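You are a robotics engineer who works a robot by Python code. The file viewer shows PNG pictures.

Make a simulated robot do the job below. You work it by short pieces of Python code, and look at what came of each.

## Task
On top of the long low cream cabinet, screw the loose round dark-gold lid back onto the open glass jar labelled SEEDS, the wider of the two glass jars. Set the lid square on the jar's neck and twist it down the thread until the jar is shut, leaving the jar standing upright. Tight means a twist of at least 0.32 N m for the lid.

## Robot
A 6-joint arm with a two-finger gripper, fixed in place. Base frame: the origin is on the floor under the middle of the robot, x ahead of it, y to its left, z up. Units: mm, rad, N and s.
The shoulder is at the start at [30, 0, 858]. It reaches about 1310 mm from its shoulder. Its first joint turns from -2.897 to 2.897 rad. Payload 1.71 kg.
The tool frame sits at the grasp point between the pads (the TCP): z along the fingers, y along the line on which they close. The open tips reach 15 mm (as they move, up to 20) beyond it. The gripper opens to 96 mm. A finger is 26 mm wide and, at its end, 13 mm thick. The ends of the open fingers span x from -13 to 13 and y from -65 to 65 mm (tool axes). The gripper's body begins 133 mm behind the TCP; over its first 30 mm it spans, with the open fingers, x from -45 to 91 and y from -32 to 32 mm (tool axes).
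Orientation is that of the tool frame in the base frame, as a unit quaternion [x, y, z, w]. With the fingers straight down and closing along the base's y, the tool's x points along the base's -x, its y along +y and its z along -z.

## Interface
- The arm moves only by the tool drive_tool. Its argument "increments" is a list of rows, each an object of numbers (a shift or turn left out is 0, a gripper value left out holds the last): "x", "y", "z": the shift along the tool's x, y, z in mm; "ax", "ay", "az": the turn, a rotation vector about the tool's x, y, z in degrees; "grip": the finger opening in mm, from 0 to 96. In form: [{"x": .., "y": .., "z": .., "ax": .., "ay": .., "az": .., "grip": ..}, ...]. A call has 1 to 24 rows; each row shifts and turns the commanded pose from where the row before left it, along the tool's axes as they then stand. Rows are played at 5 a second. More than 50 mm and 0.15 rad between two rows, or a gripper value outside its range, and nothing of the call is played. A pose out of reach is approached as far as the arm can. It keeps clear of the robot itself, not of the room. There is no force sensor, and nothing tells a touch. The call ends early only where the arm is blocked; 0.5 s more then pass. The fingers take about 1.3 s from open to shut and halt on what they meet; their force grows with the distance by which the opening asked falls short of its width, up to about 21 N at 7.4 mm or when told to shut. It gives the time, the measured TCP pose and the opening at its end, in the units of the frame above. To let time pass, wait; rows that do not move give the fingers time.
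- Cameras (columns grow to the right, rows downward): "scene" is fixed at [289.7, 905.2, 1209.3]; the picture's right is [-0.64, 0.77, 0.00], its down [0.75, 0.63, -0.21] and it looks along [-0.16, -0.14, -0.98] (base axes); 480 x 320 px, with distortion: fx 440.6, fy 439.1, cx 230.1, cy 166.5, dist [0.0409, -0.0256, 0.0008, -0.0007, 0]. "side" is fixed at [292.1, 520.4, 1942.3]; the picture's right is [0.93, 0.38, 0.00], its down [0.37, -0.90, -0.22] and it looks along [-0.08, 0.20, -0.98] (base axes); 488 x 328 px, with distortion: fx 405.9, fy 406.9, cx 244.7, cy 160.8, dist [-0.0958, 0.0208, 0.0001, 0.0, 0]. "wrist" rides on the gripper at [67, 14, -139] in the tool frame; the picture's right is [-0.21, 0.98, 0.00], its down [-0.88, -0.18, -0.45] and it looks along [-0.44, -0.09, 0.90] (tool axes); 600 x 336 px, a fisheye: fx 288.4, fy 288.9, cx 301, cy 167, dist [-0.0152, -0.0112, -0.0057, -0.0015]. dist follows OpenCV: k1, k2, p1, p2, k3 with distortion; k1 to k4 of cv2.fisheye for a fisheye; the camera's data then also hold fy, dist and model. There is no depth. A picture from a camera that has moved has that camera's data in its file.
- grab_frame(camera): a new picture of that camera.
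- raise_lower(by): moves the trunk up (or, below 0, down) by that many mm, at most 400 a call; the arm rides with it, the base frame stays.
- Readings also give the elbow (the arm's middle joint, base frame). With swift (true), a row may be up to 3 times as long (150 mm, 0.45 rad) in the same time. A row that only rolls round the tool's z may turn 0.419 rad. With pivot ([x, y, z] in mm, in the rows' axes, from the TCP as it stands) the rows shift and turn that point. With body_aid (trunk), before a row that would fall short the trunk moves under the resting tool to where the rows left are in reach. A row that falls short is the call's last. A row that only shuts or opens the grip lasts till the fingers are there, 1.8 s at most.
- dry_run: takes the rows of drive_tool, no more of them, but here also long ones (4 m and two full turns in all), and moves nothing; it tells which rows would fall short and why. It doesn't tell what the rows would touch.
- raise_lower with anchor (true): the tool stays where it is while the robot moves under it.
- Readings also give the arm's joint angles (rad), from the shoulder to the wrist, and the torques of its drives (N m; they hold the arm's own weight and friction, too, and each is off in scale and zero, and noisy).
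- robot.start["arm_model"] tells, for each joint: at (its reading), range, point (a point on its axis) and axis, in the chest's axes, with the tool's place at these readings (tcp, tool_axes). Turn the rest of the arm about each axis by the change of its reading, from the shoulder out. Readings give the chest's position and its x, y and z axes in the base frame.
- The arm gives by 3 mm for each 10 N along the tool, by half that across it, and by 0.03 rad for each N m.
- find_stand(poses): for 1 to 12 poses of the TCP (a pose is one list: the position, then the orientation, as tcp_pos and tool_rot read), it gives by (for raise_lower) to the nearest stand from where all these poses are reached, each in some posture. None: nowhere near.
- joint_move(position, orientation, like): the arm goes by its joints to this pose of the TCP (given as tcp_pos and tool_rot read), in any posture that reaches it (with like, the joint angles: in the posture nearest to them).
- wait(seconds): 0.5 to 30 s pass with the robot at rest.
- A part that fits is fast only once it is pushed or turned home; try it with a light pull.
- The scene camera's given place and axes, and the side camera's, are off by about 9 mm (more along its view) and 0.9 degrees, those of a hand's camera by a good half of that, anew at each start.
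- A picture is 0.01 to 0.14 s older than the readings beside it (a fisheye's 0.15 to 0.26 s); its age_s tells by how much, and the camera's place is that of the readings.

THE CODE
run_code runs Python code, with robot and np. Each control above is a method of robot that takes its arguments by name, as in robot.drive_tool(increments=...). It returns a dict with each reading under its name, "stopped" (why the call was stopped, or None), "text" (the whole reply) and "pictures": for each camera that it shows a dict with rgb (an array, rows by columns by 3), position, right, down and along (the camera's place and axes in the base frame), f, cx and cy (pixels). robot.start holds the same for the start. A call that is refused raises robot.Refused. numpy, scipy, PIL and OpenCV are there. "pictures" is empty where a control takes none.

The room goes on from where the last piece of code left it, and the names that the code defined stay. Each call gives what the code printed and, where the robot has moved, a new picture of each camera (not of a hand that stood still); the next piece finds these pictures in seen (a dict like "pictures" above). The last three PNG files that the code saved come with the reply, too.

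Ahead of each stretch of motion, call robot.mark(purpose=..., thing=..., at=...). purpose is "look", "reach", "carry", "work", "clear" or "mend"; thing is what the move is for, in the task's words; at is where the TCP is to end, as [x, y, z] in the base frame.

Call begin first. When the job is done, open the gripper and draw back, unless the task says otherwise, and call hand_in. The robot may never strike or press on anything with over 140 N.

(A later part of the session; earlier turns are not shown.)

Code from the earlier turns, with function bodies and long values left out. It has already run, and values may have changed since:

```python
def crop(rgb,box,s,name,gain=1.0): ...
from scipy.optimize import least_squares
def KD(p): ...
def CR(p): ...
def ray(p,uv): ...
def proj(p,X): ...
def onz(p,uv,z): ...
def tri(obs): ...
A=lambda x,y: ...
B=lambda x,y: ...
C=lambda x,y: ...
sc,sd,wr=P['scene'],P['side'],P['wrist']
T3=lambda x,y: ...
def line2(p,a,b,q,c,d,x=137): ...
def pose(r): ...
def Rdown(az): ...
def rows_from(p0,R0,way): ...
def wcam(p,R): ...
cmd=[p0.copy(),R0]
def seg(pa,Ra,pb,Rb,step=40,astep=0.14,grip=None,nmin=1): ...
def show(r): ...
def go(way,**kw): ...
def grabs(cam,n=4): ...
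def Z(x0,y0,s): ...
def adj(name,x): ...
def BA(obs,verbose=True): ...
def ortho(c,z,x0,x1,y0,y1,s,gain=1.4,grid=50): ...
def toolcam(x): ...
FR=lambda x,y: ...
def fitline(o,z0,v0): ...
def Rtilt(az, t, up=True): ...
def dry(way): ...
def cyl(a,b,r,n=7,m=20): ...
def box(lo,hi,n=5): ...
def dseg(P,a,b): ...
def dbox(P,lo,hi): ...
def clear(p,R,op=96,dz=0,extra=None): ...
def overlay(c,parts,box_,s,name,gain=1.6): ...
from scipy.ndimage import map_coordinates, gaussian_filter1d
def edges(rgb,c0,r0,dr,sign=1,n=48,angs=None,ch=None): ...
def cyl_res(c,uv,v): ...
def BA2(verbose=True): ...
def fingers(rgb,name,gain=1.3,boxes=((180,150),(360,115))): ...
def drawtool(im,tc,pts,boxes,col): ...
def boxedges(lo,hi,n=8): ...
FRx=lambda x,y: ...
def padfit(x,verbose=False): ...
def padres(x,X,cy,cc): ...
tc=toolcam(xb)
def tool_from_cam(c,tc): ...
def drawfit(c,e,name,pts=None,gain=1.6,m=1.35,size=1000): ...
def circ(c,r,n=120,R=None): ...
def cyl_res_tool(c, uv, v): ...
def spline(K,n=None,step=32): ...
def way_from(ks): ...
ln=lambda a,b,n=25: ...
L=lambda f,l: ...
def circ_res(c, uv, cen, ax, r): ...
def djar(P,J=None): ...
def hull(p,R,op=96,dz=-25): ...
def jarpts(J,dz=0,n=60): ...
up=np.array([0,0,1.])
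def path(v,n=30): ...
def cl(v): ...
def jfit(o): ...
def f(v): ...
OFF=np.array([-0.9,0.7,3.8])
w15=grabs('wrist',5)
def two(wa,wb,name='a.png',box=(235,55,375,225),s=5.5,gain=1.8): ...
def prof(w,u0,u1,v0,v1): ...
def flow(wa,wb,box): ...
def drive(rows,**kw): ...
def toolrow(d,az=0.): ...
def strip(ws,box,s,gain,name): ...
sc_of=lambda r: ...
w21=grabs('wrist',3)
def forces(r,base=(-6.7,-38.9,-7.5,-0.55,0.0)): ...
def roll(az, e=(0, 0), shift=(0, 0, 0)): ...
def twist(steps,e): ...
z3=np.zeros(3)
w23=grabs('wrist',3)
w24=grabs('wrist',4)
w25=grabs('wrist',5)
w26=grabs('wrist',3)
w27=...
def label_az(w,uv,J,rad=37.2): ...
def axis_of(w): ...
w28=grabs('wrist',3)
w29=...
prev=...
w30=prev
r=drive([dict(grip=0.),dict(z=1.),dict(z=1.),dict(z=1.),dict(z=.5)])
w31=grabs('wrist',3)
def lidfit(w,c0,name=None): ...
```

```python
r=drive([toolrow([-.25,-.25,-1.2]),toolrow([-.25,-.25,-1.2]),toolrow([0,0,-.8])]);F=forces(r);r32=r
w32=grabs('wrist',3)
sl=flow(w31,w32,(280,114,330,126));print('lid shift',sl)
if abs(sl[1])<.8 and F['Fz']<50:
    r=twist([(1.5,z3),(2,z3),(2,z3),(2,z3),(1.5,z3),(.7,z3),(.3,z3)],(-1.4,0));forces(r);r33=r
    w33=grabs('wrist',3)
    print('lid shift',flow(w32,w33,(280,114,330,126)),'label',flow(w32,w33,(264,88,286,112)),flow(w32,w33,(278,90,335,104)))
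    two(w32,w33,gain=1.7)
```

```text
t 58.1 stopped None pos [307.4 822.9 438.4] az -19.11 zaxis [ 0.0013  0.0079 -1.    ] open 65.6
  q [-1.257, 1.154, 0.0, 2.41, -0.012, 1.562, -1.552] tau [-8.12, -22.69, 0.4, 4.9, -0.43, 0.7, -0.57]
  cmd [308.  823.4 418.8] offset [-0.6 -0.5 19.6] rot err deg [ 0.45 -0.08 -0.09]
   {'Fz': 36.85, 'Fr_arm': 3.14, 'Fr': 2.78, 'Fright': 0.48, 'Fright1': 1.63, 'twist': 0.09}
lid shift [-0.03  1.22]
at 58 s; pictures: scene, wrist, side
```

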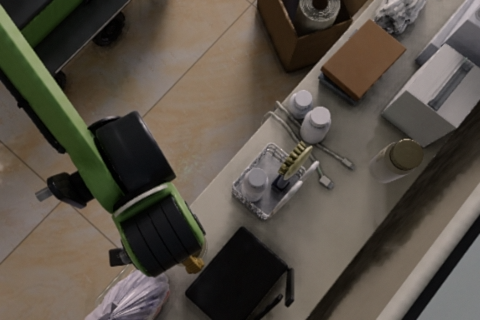

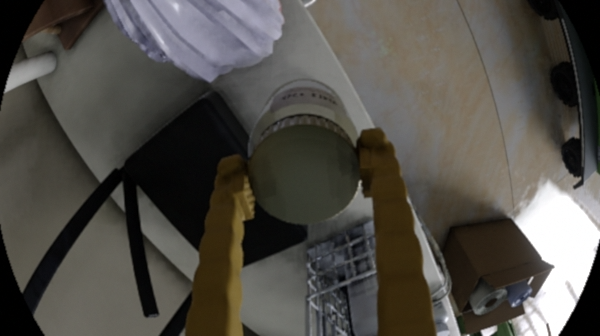

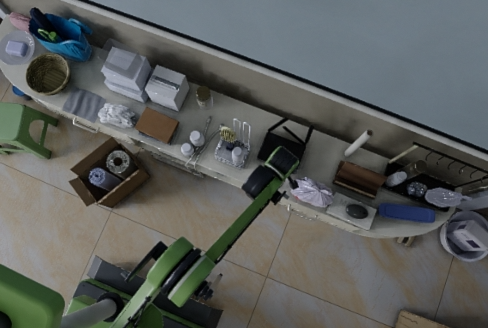

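```python
r=twist([(1.,[0,.1,0]),(1.5,z3),(2,z3),(2,z3),(1.5,z3),(.7,z3),(.3,z3)],(-1.4,0));forces(r);r33=r
w33=grabs('wrist',4)
print('lid shift',flow(w32,w33,(280,114,330,126)),'label',flow(w32,w33,(264,88,286,112)),flow(w32,w33,(278,90,335,104)))
two(w32,w33,gain=1.7)
```

```text
t 59.6 stopped None pos [306.  823.3 436. ] az -27.18 zaxis [-5.0e-04  6.3e-03 -1.0e+00] open 66.2
  q [-1.257, 1.155, 0.0, 2.41, -0.012, 1.562, -1.41] tau [-5.62, -23.16, 0.34, 2.98, -0.45, -0.23, -0.19]
  cmd [307.9 823.3 418.8] offset [-1.9  0.  17.2] rot err deg [ 0.31 -0.19 -1.02]
   {'Fz': 34.32, 'Fr_arm': -0.2, 'Fr': -0.91, 'Fright': 0.4, 'Fright1': -1.24, 'twist': 0.47}
lid shift [-0.24  0.65] label [-2.32  1.81] [-0.72  0.26]
at 60 s; pictures: scene, wrist, side, a.png
```

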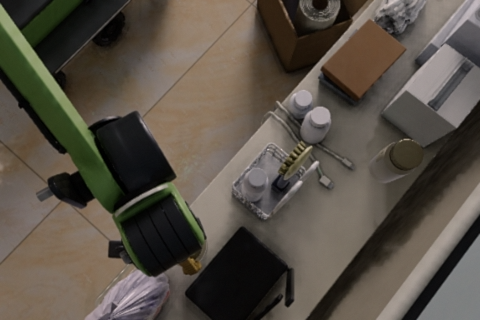

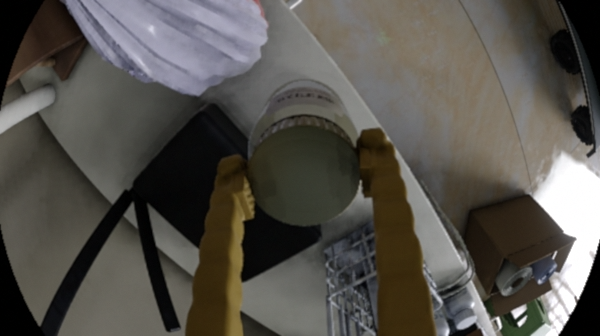

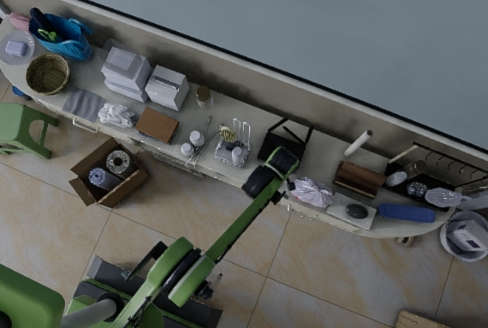

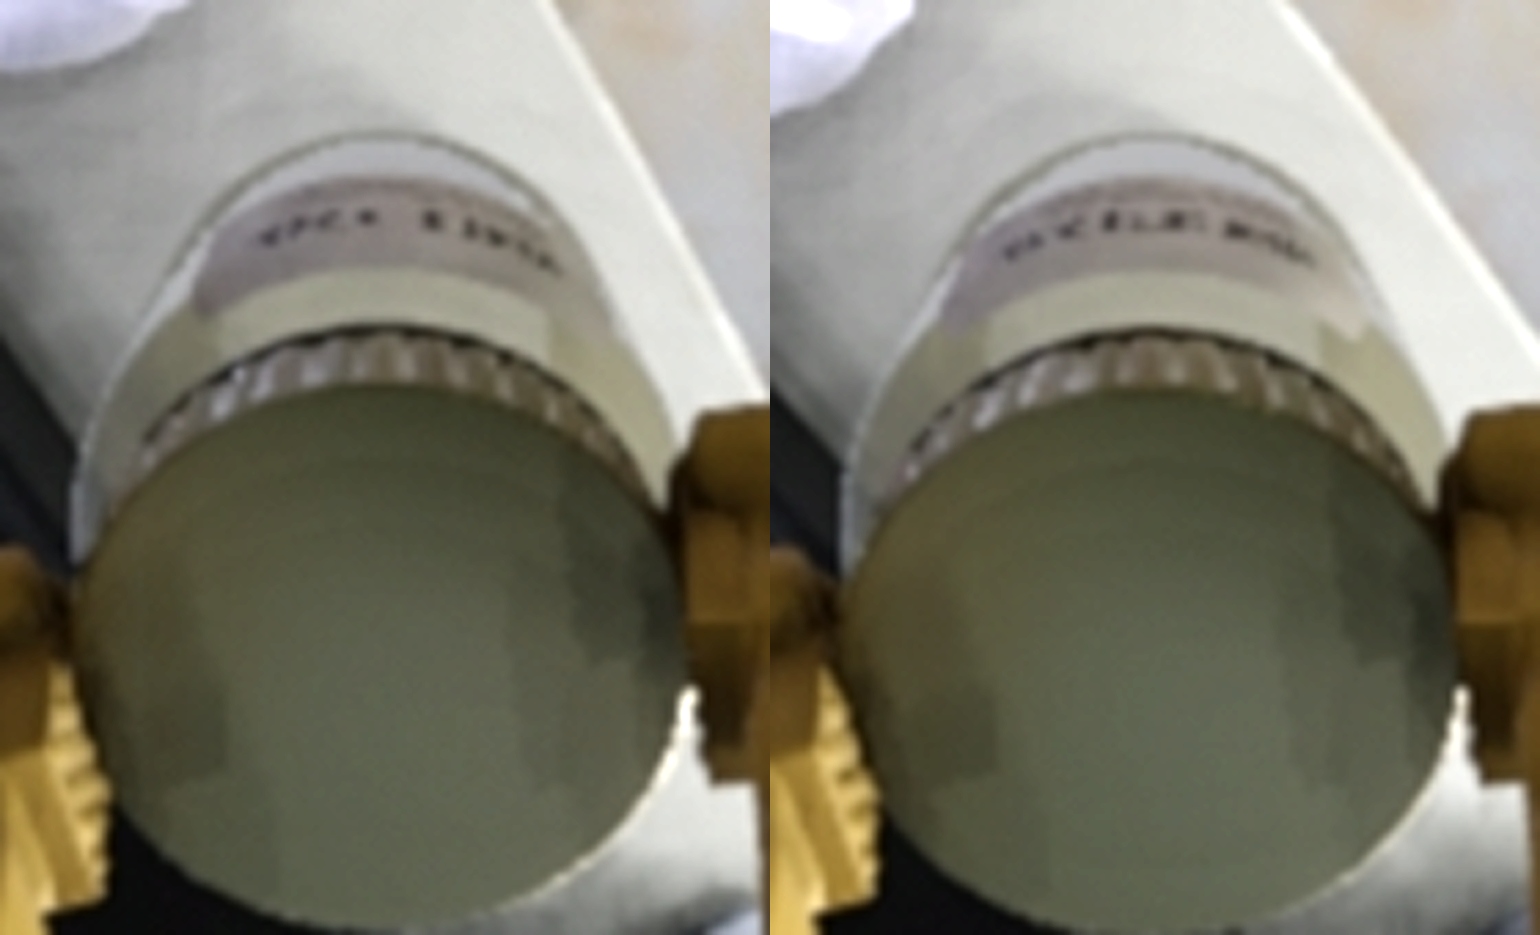

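```python
robot.mark(purpose='clear',thing='dark-gold lid',at=[306,823,438])
r=drive([dict(z=-4.),dict(z=-5.),dict(z=-4.),dict(z=-1.5,az=-.6),dict(grip=86.)]);forces(r);r34=r
w34=grabs('wrist',5)
print('lid',flow(w33,w34,(280,116,330,128)),'label',flow(w33,w34,(262,90,284,116)))
two(w33,w34,gain=1.7,box=(235,60,375,235))
```

```text
t 61.3 stopped None pos [307.4 823.7 437. ] az -27.88 zaxis [ 0.0039 -0.001  -1.    ] open 85.4
  q [-1.26, 1.154, 0.0, 2.405, -0.019, 1.567, -1.395] tau [-6.85, -38.99, 0.51, -7.34, -0.65, -0.04, -0.67]
  cmd [307.9 823.3 433.3] offset [-0.5  0.4  3.7] rot err deg [0.05 0.22 0.28]
   {'Fz': 0.01, 'Fr_arm': 0.46, 'Fr': -0.16, 'Fright': -0.4, 'Fright1': 0.17, 'twist': -0.01}
lid [ 1.08 -1.62] label [ 0.85 -1.02]
at 61 s; pictures: scene, wrist, side, a.png
```

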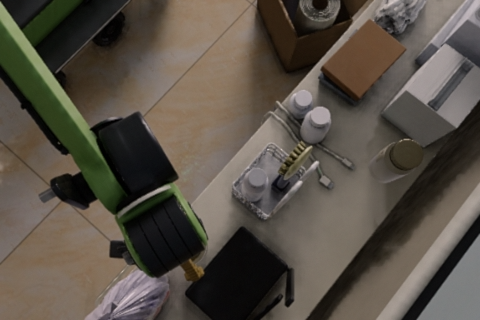

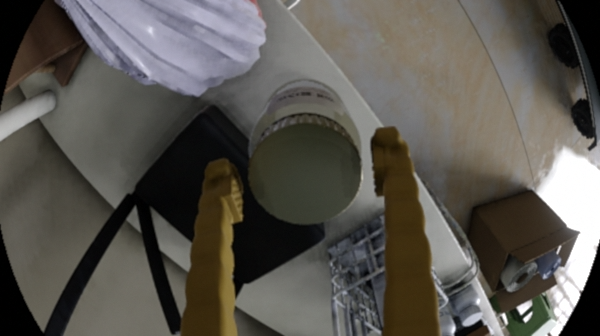

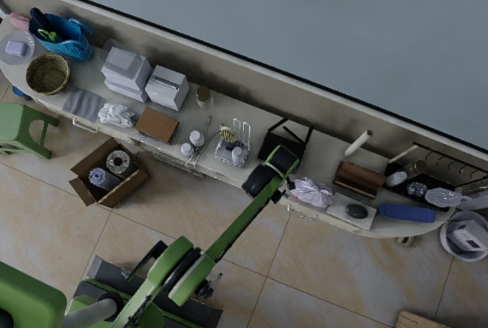

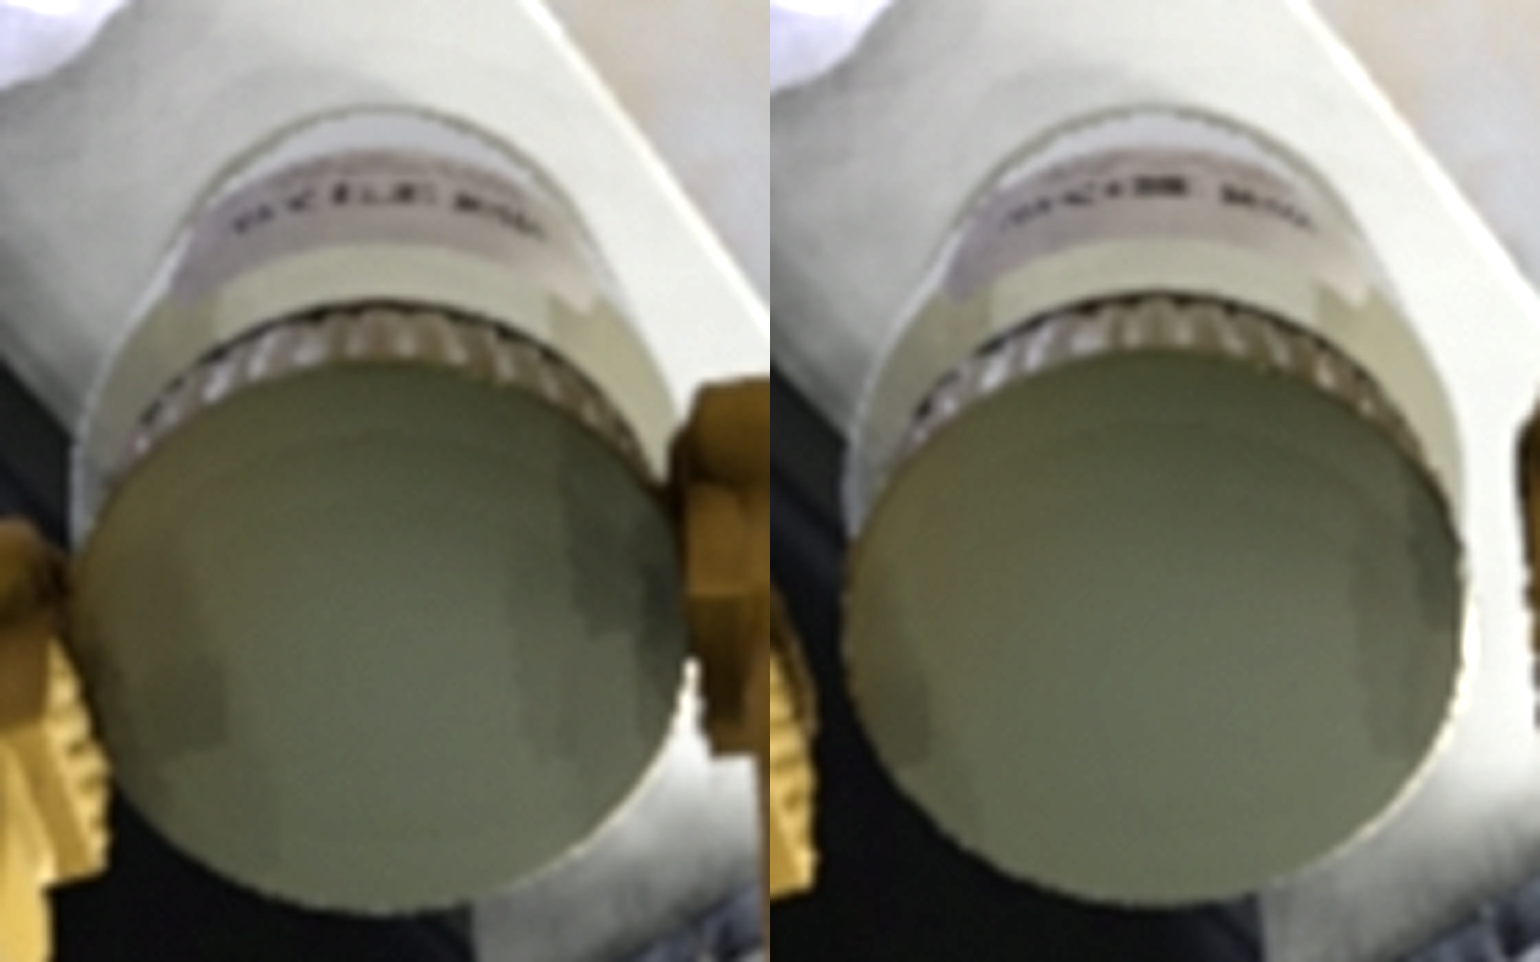

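```python
a=cmd[0].copy();R_=cmd[1]
end=np.array([300,690,560.])
robot.mark(purpose='clear',thing='SEEDS jar',at=end.tolist())
way=[(a+[0,0,16],R_,None),(a+[0,0,44],R_,96),(a+[-1,-14,74],R_,96),(a+[-3,-45,100],R_,96),(a+[-5,-85,116],R_,96),(a+[-6,-118,122],R_,96),(end-OFF,R_,96),(end-OFF,R_,96)]
r=go(way)
PF={k:grabs(k,6) for k in ('scene','side','wrist')}
strip([sc,PF['scene']],(140,80,440,320),2.6,1.5,'a.png')
strip([sd,PF['side']],(170,70,350,220),4.3,1.4,'b.png')
crop(PF['wrist']['rgb'],(0,0,600,336),2.4,'c.png',1.4)
```

```text
t 63.1 stopped None pos [301.6 688.7 560.3] az -28.02 zaxis [ 0.0029  0.0034 -1.    ] open 95.8
  q [-1.213, 0.791, 0.0, 2.491, -0.017, 1.562, -1.442] tau [-7.08, -31.46, 0.52, -6.62, -0.65, -0.02, -0.66]
at 63 s; pictures: scene, wrist, side, a.png, b.png, c.png
```

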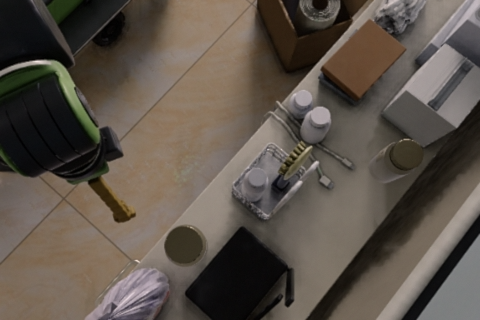

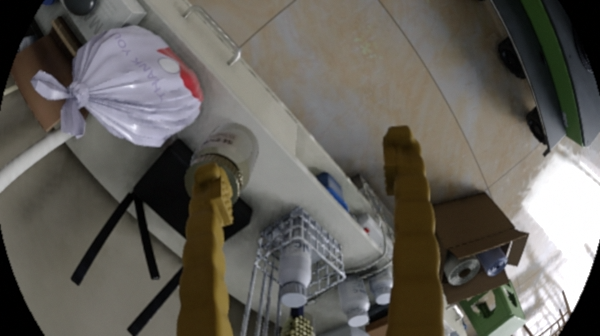

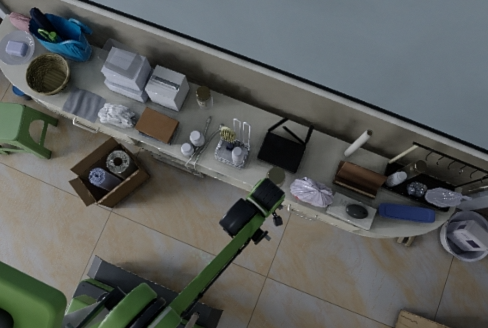

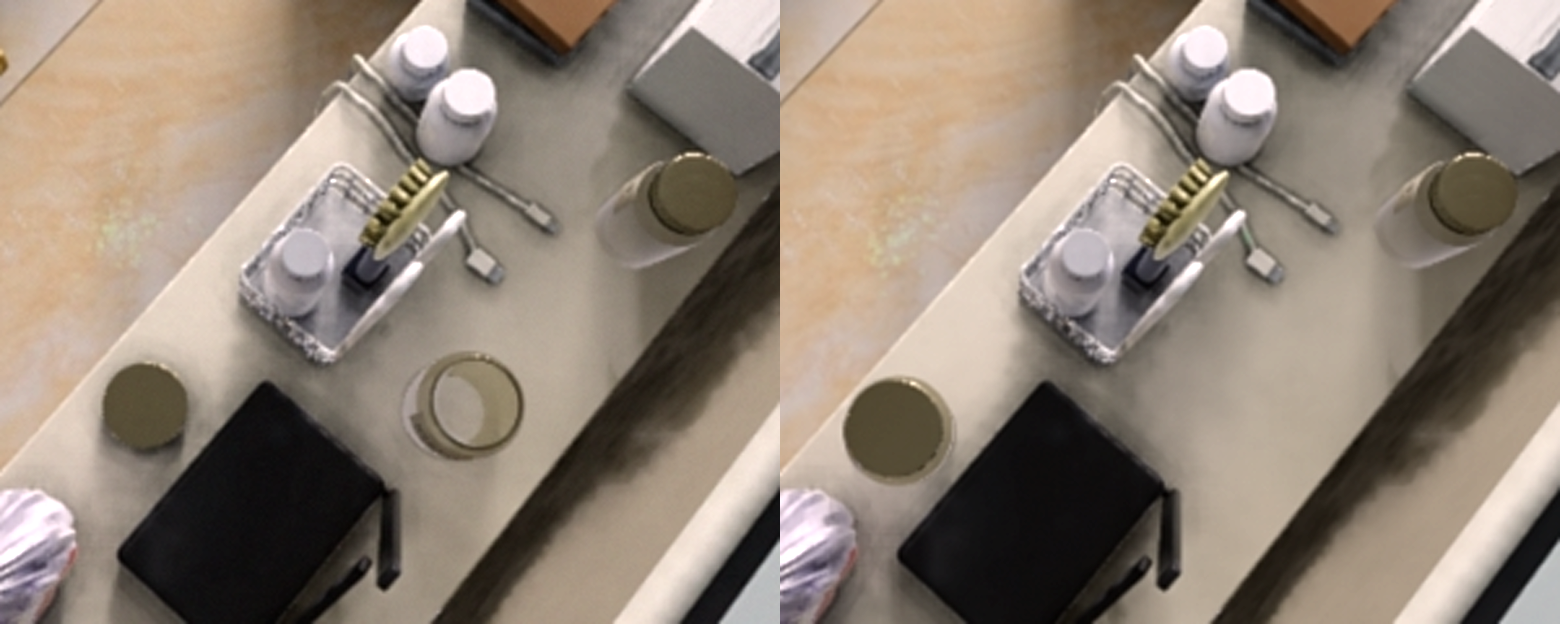

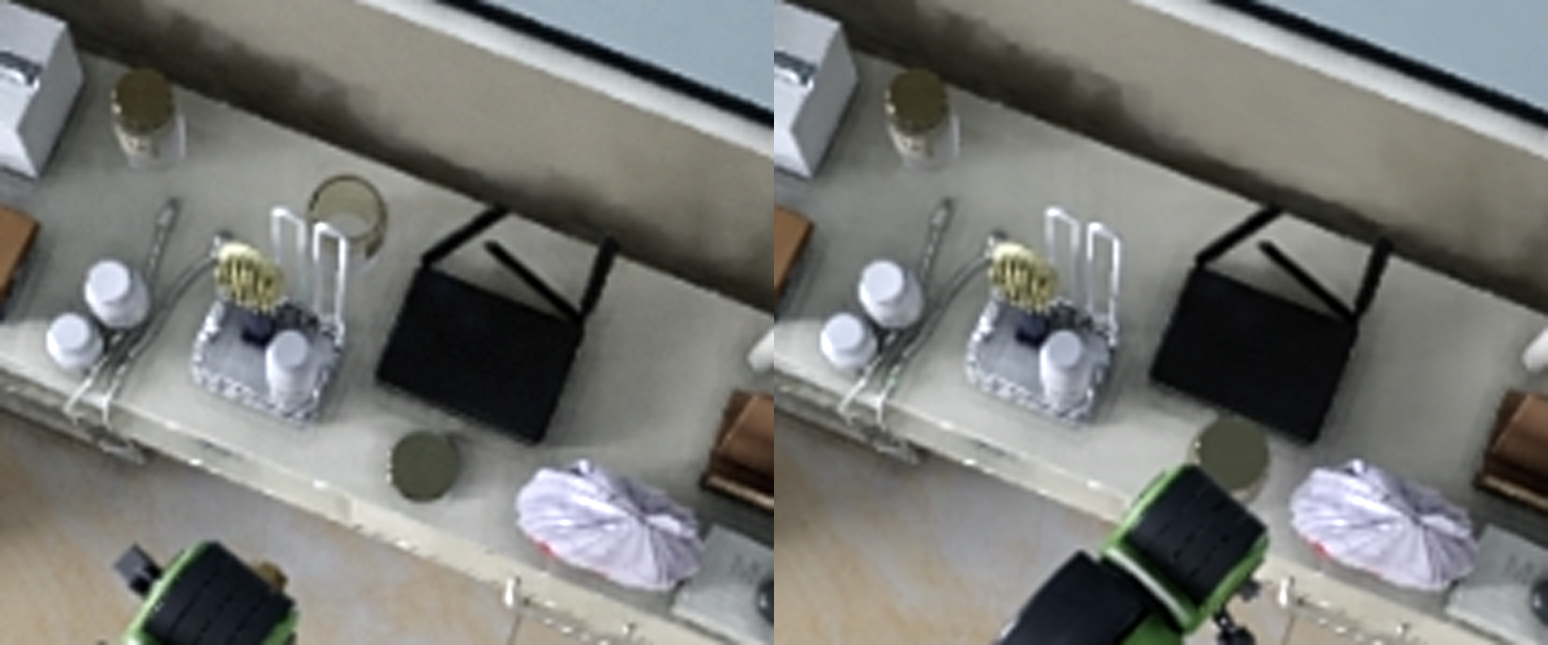

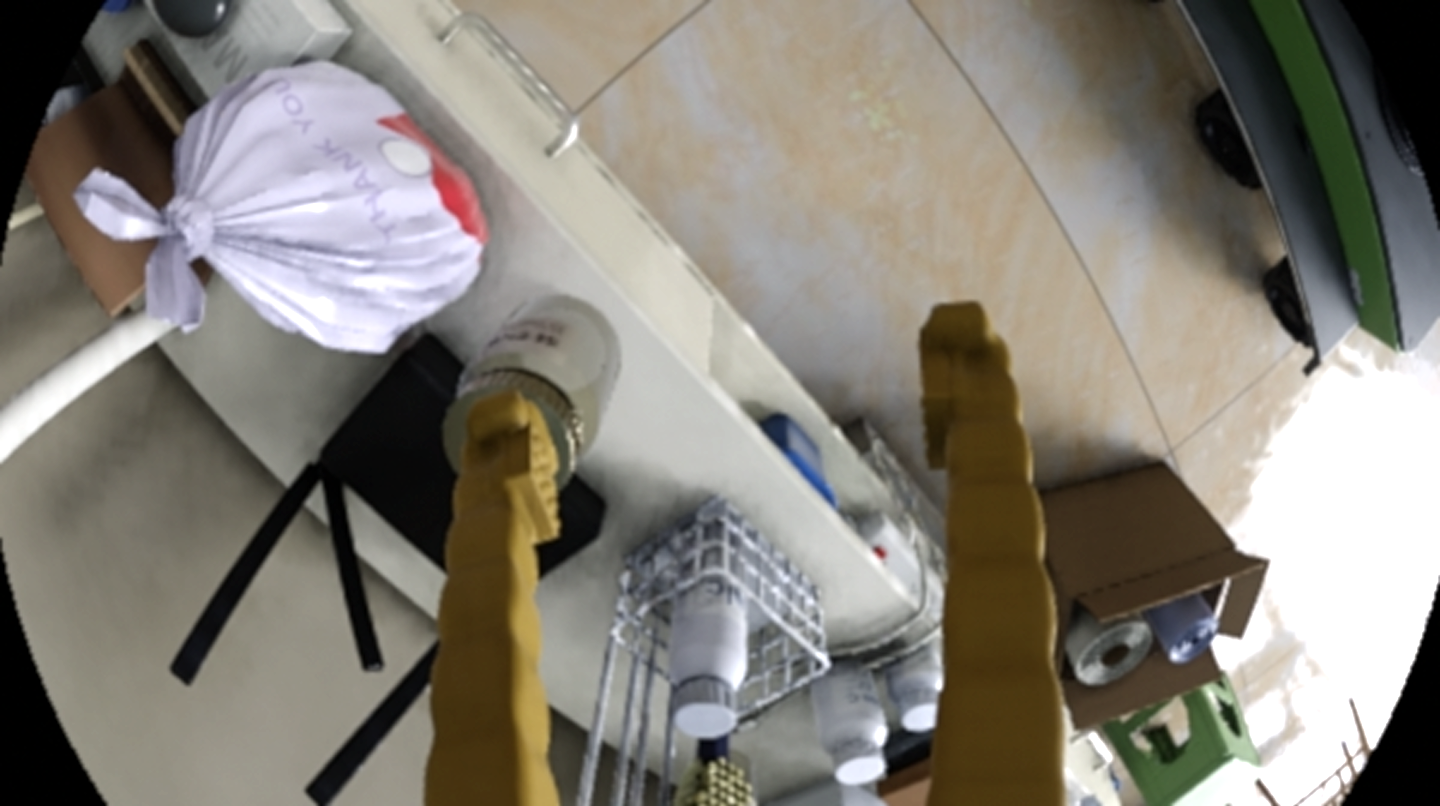

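```python
crop(PF['wrist']['rgb'],(175,112,270,215),10,'a.png',1.7)
```

```text
at 63 s; pictures: a.png
```

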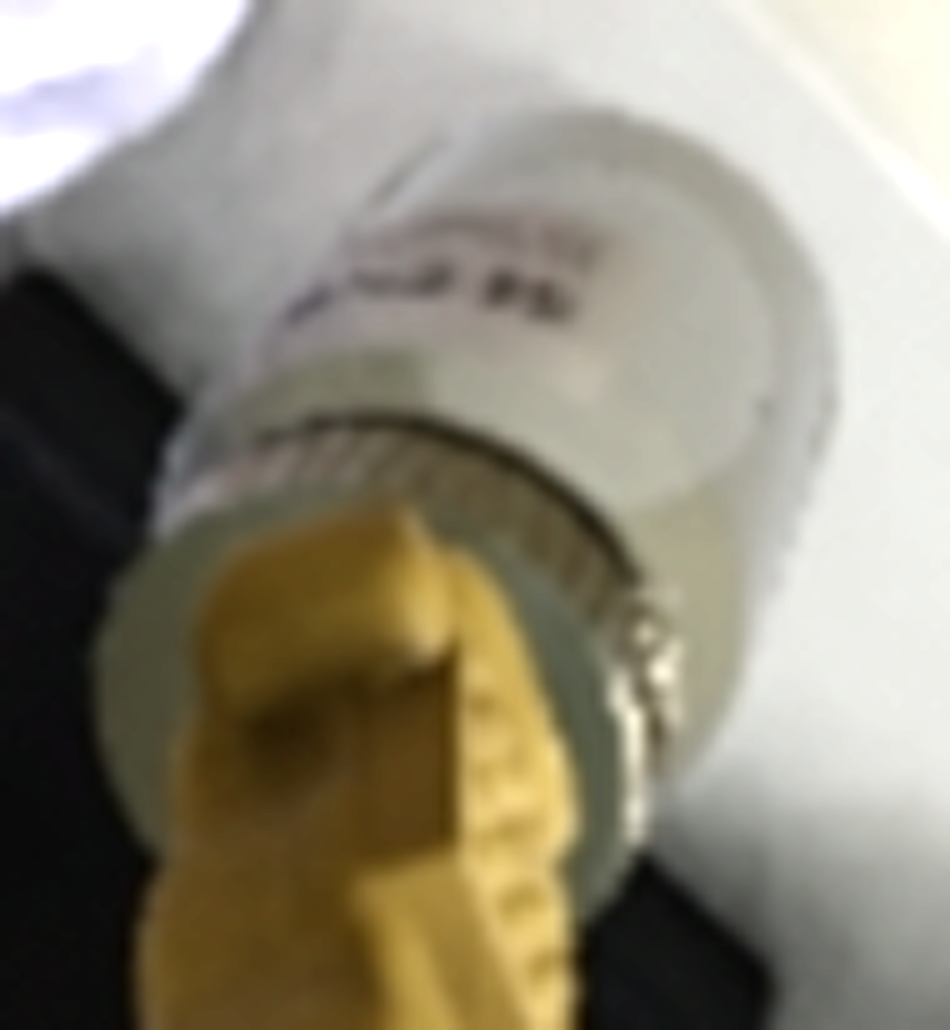

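Request:
hand_in()

```text
Handed in.
```

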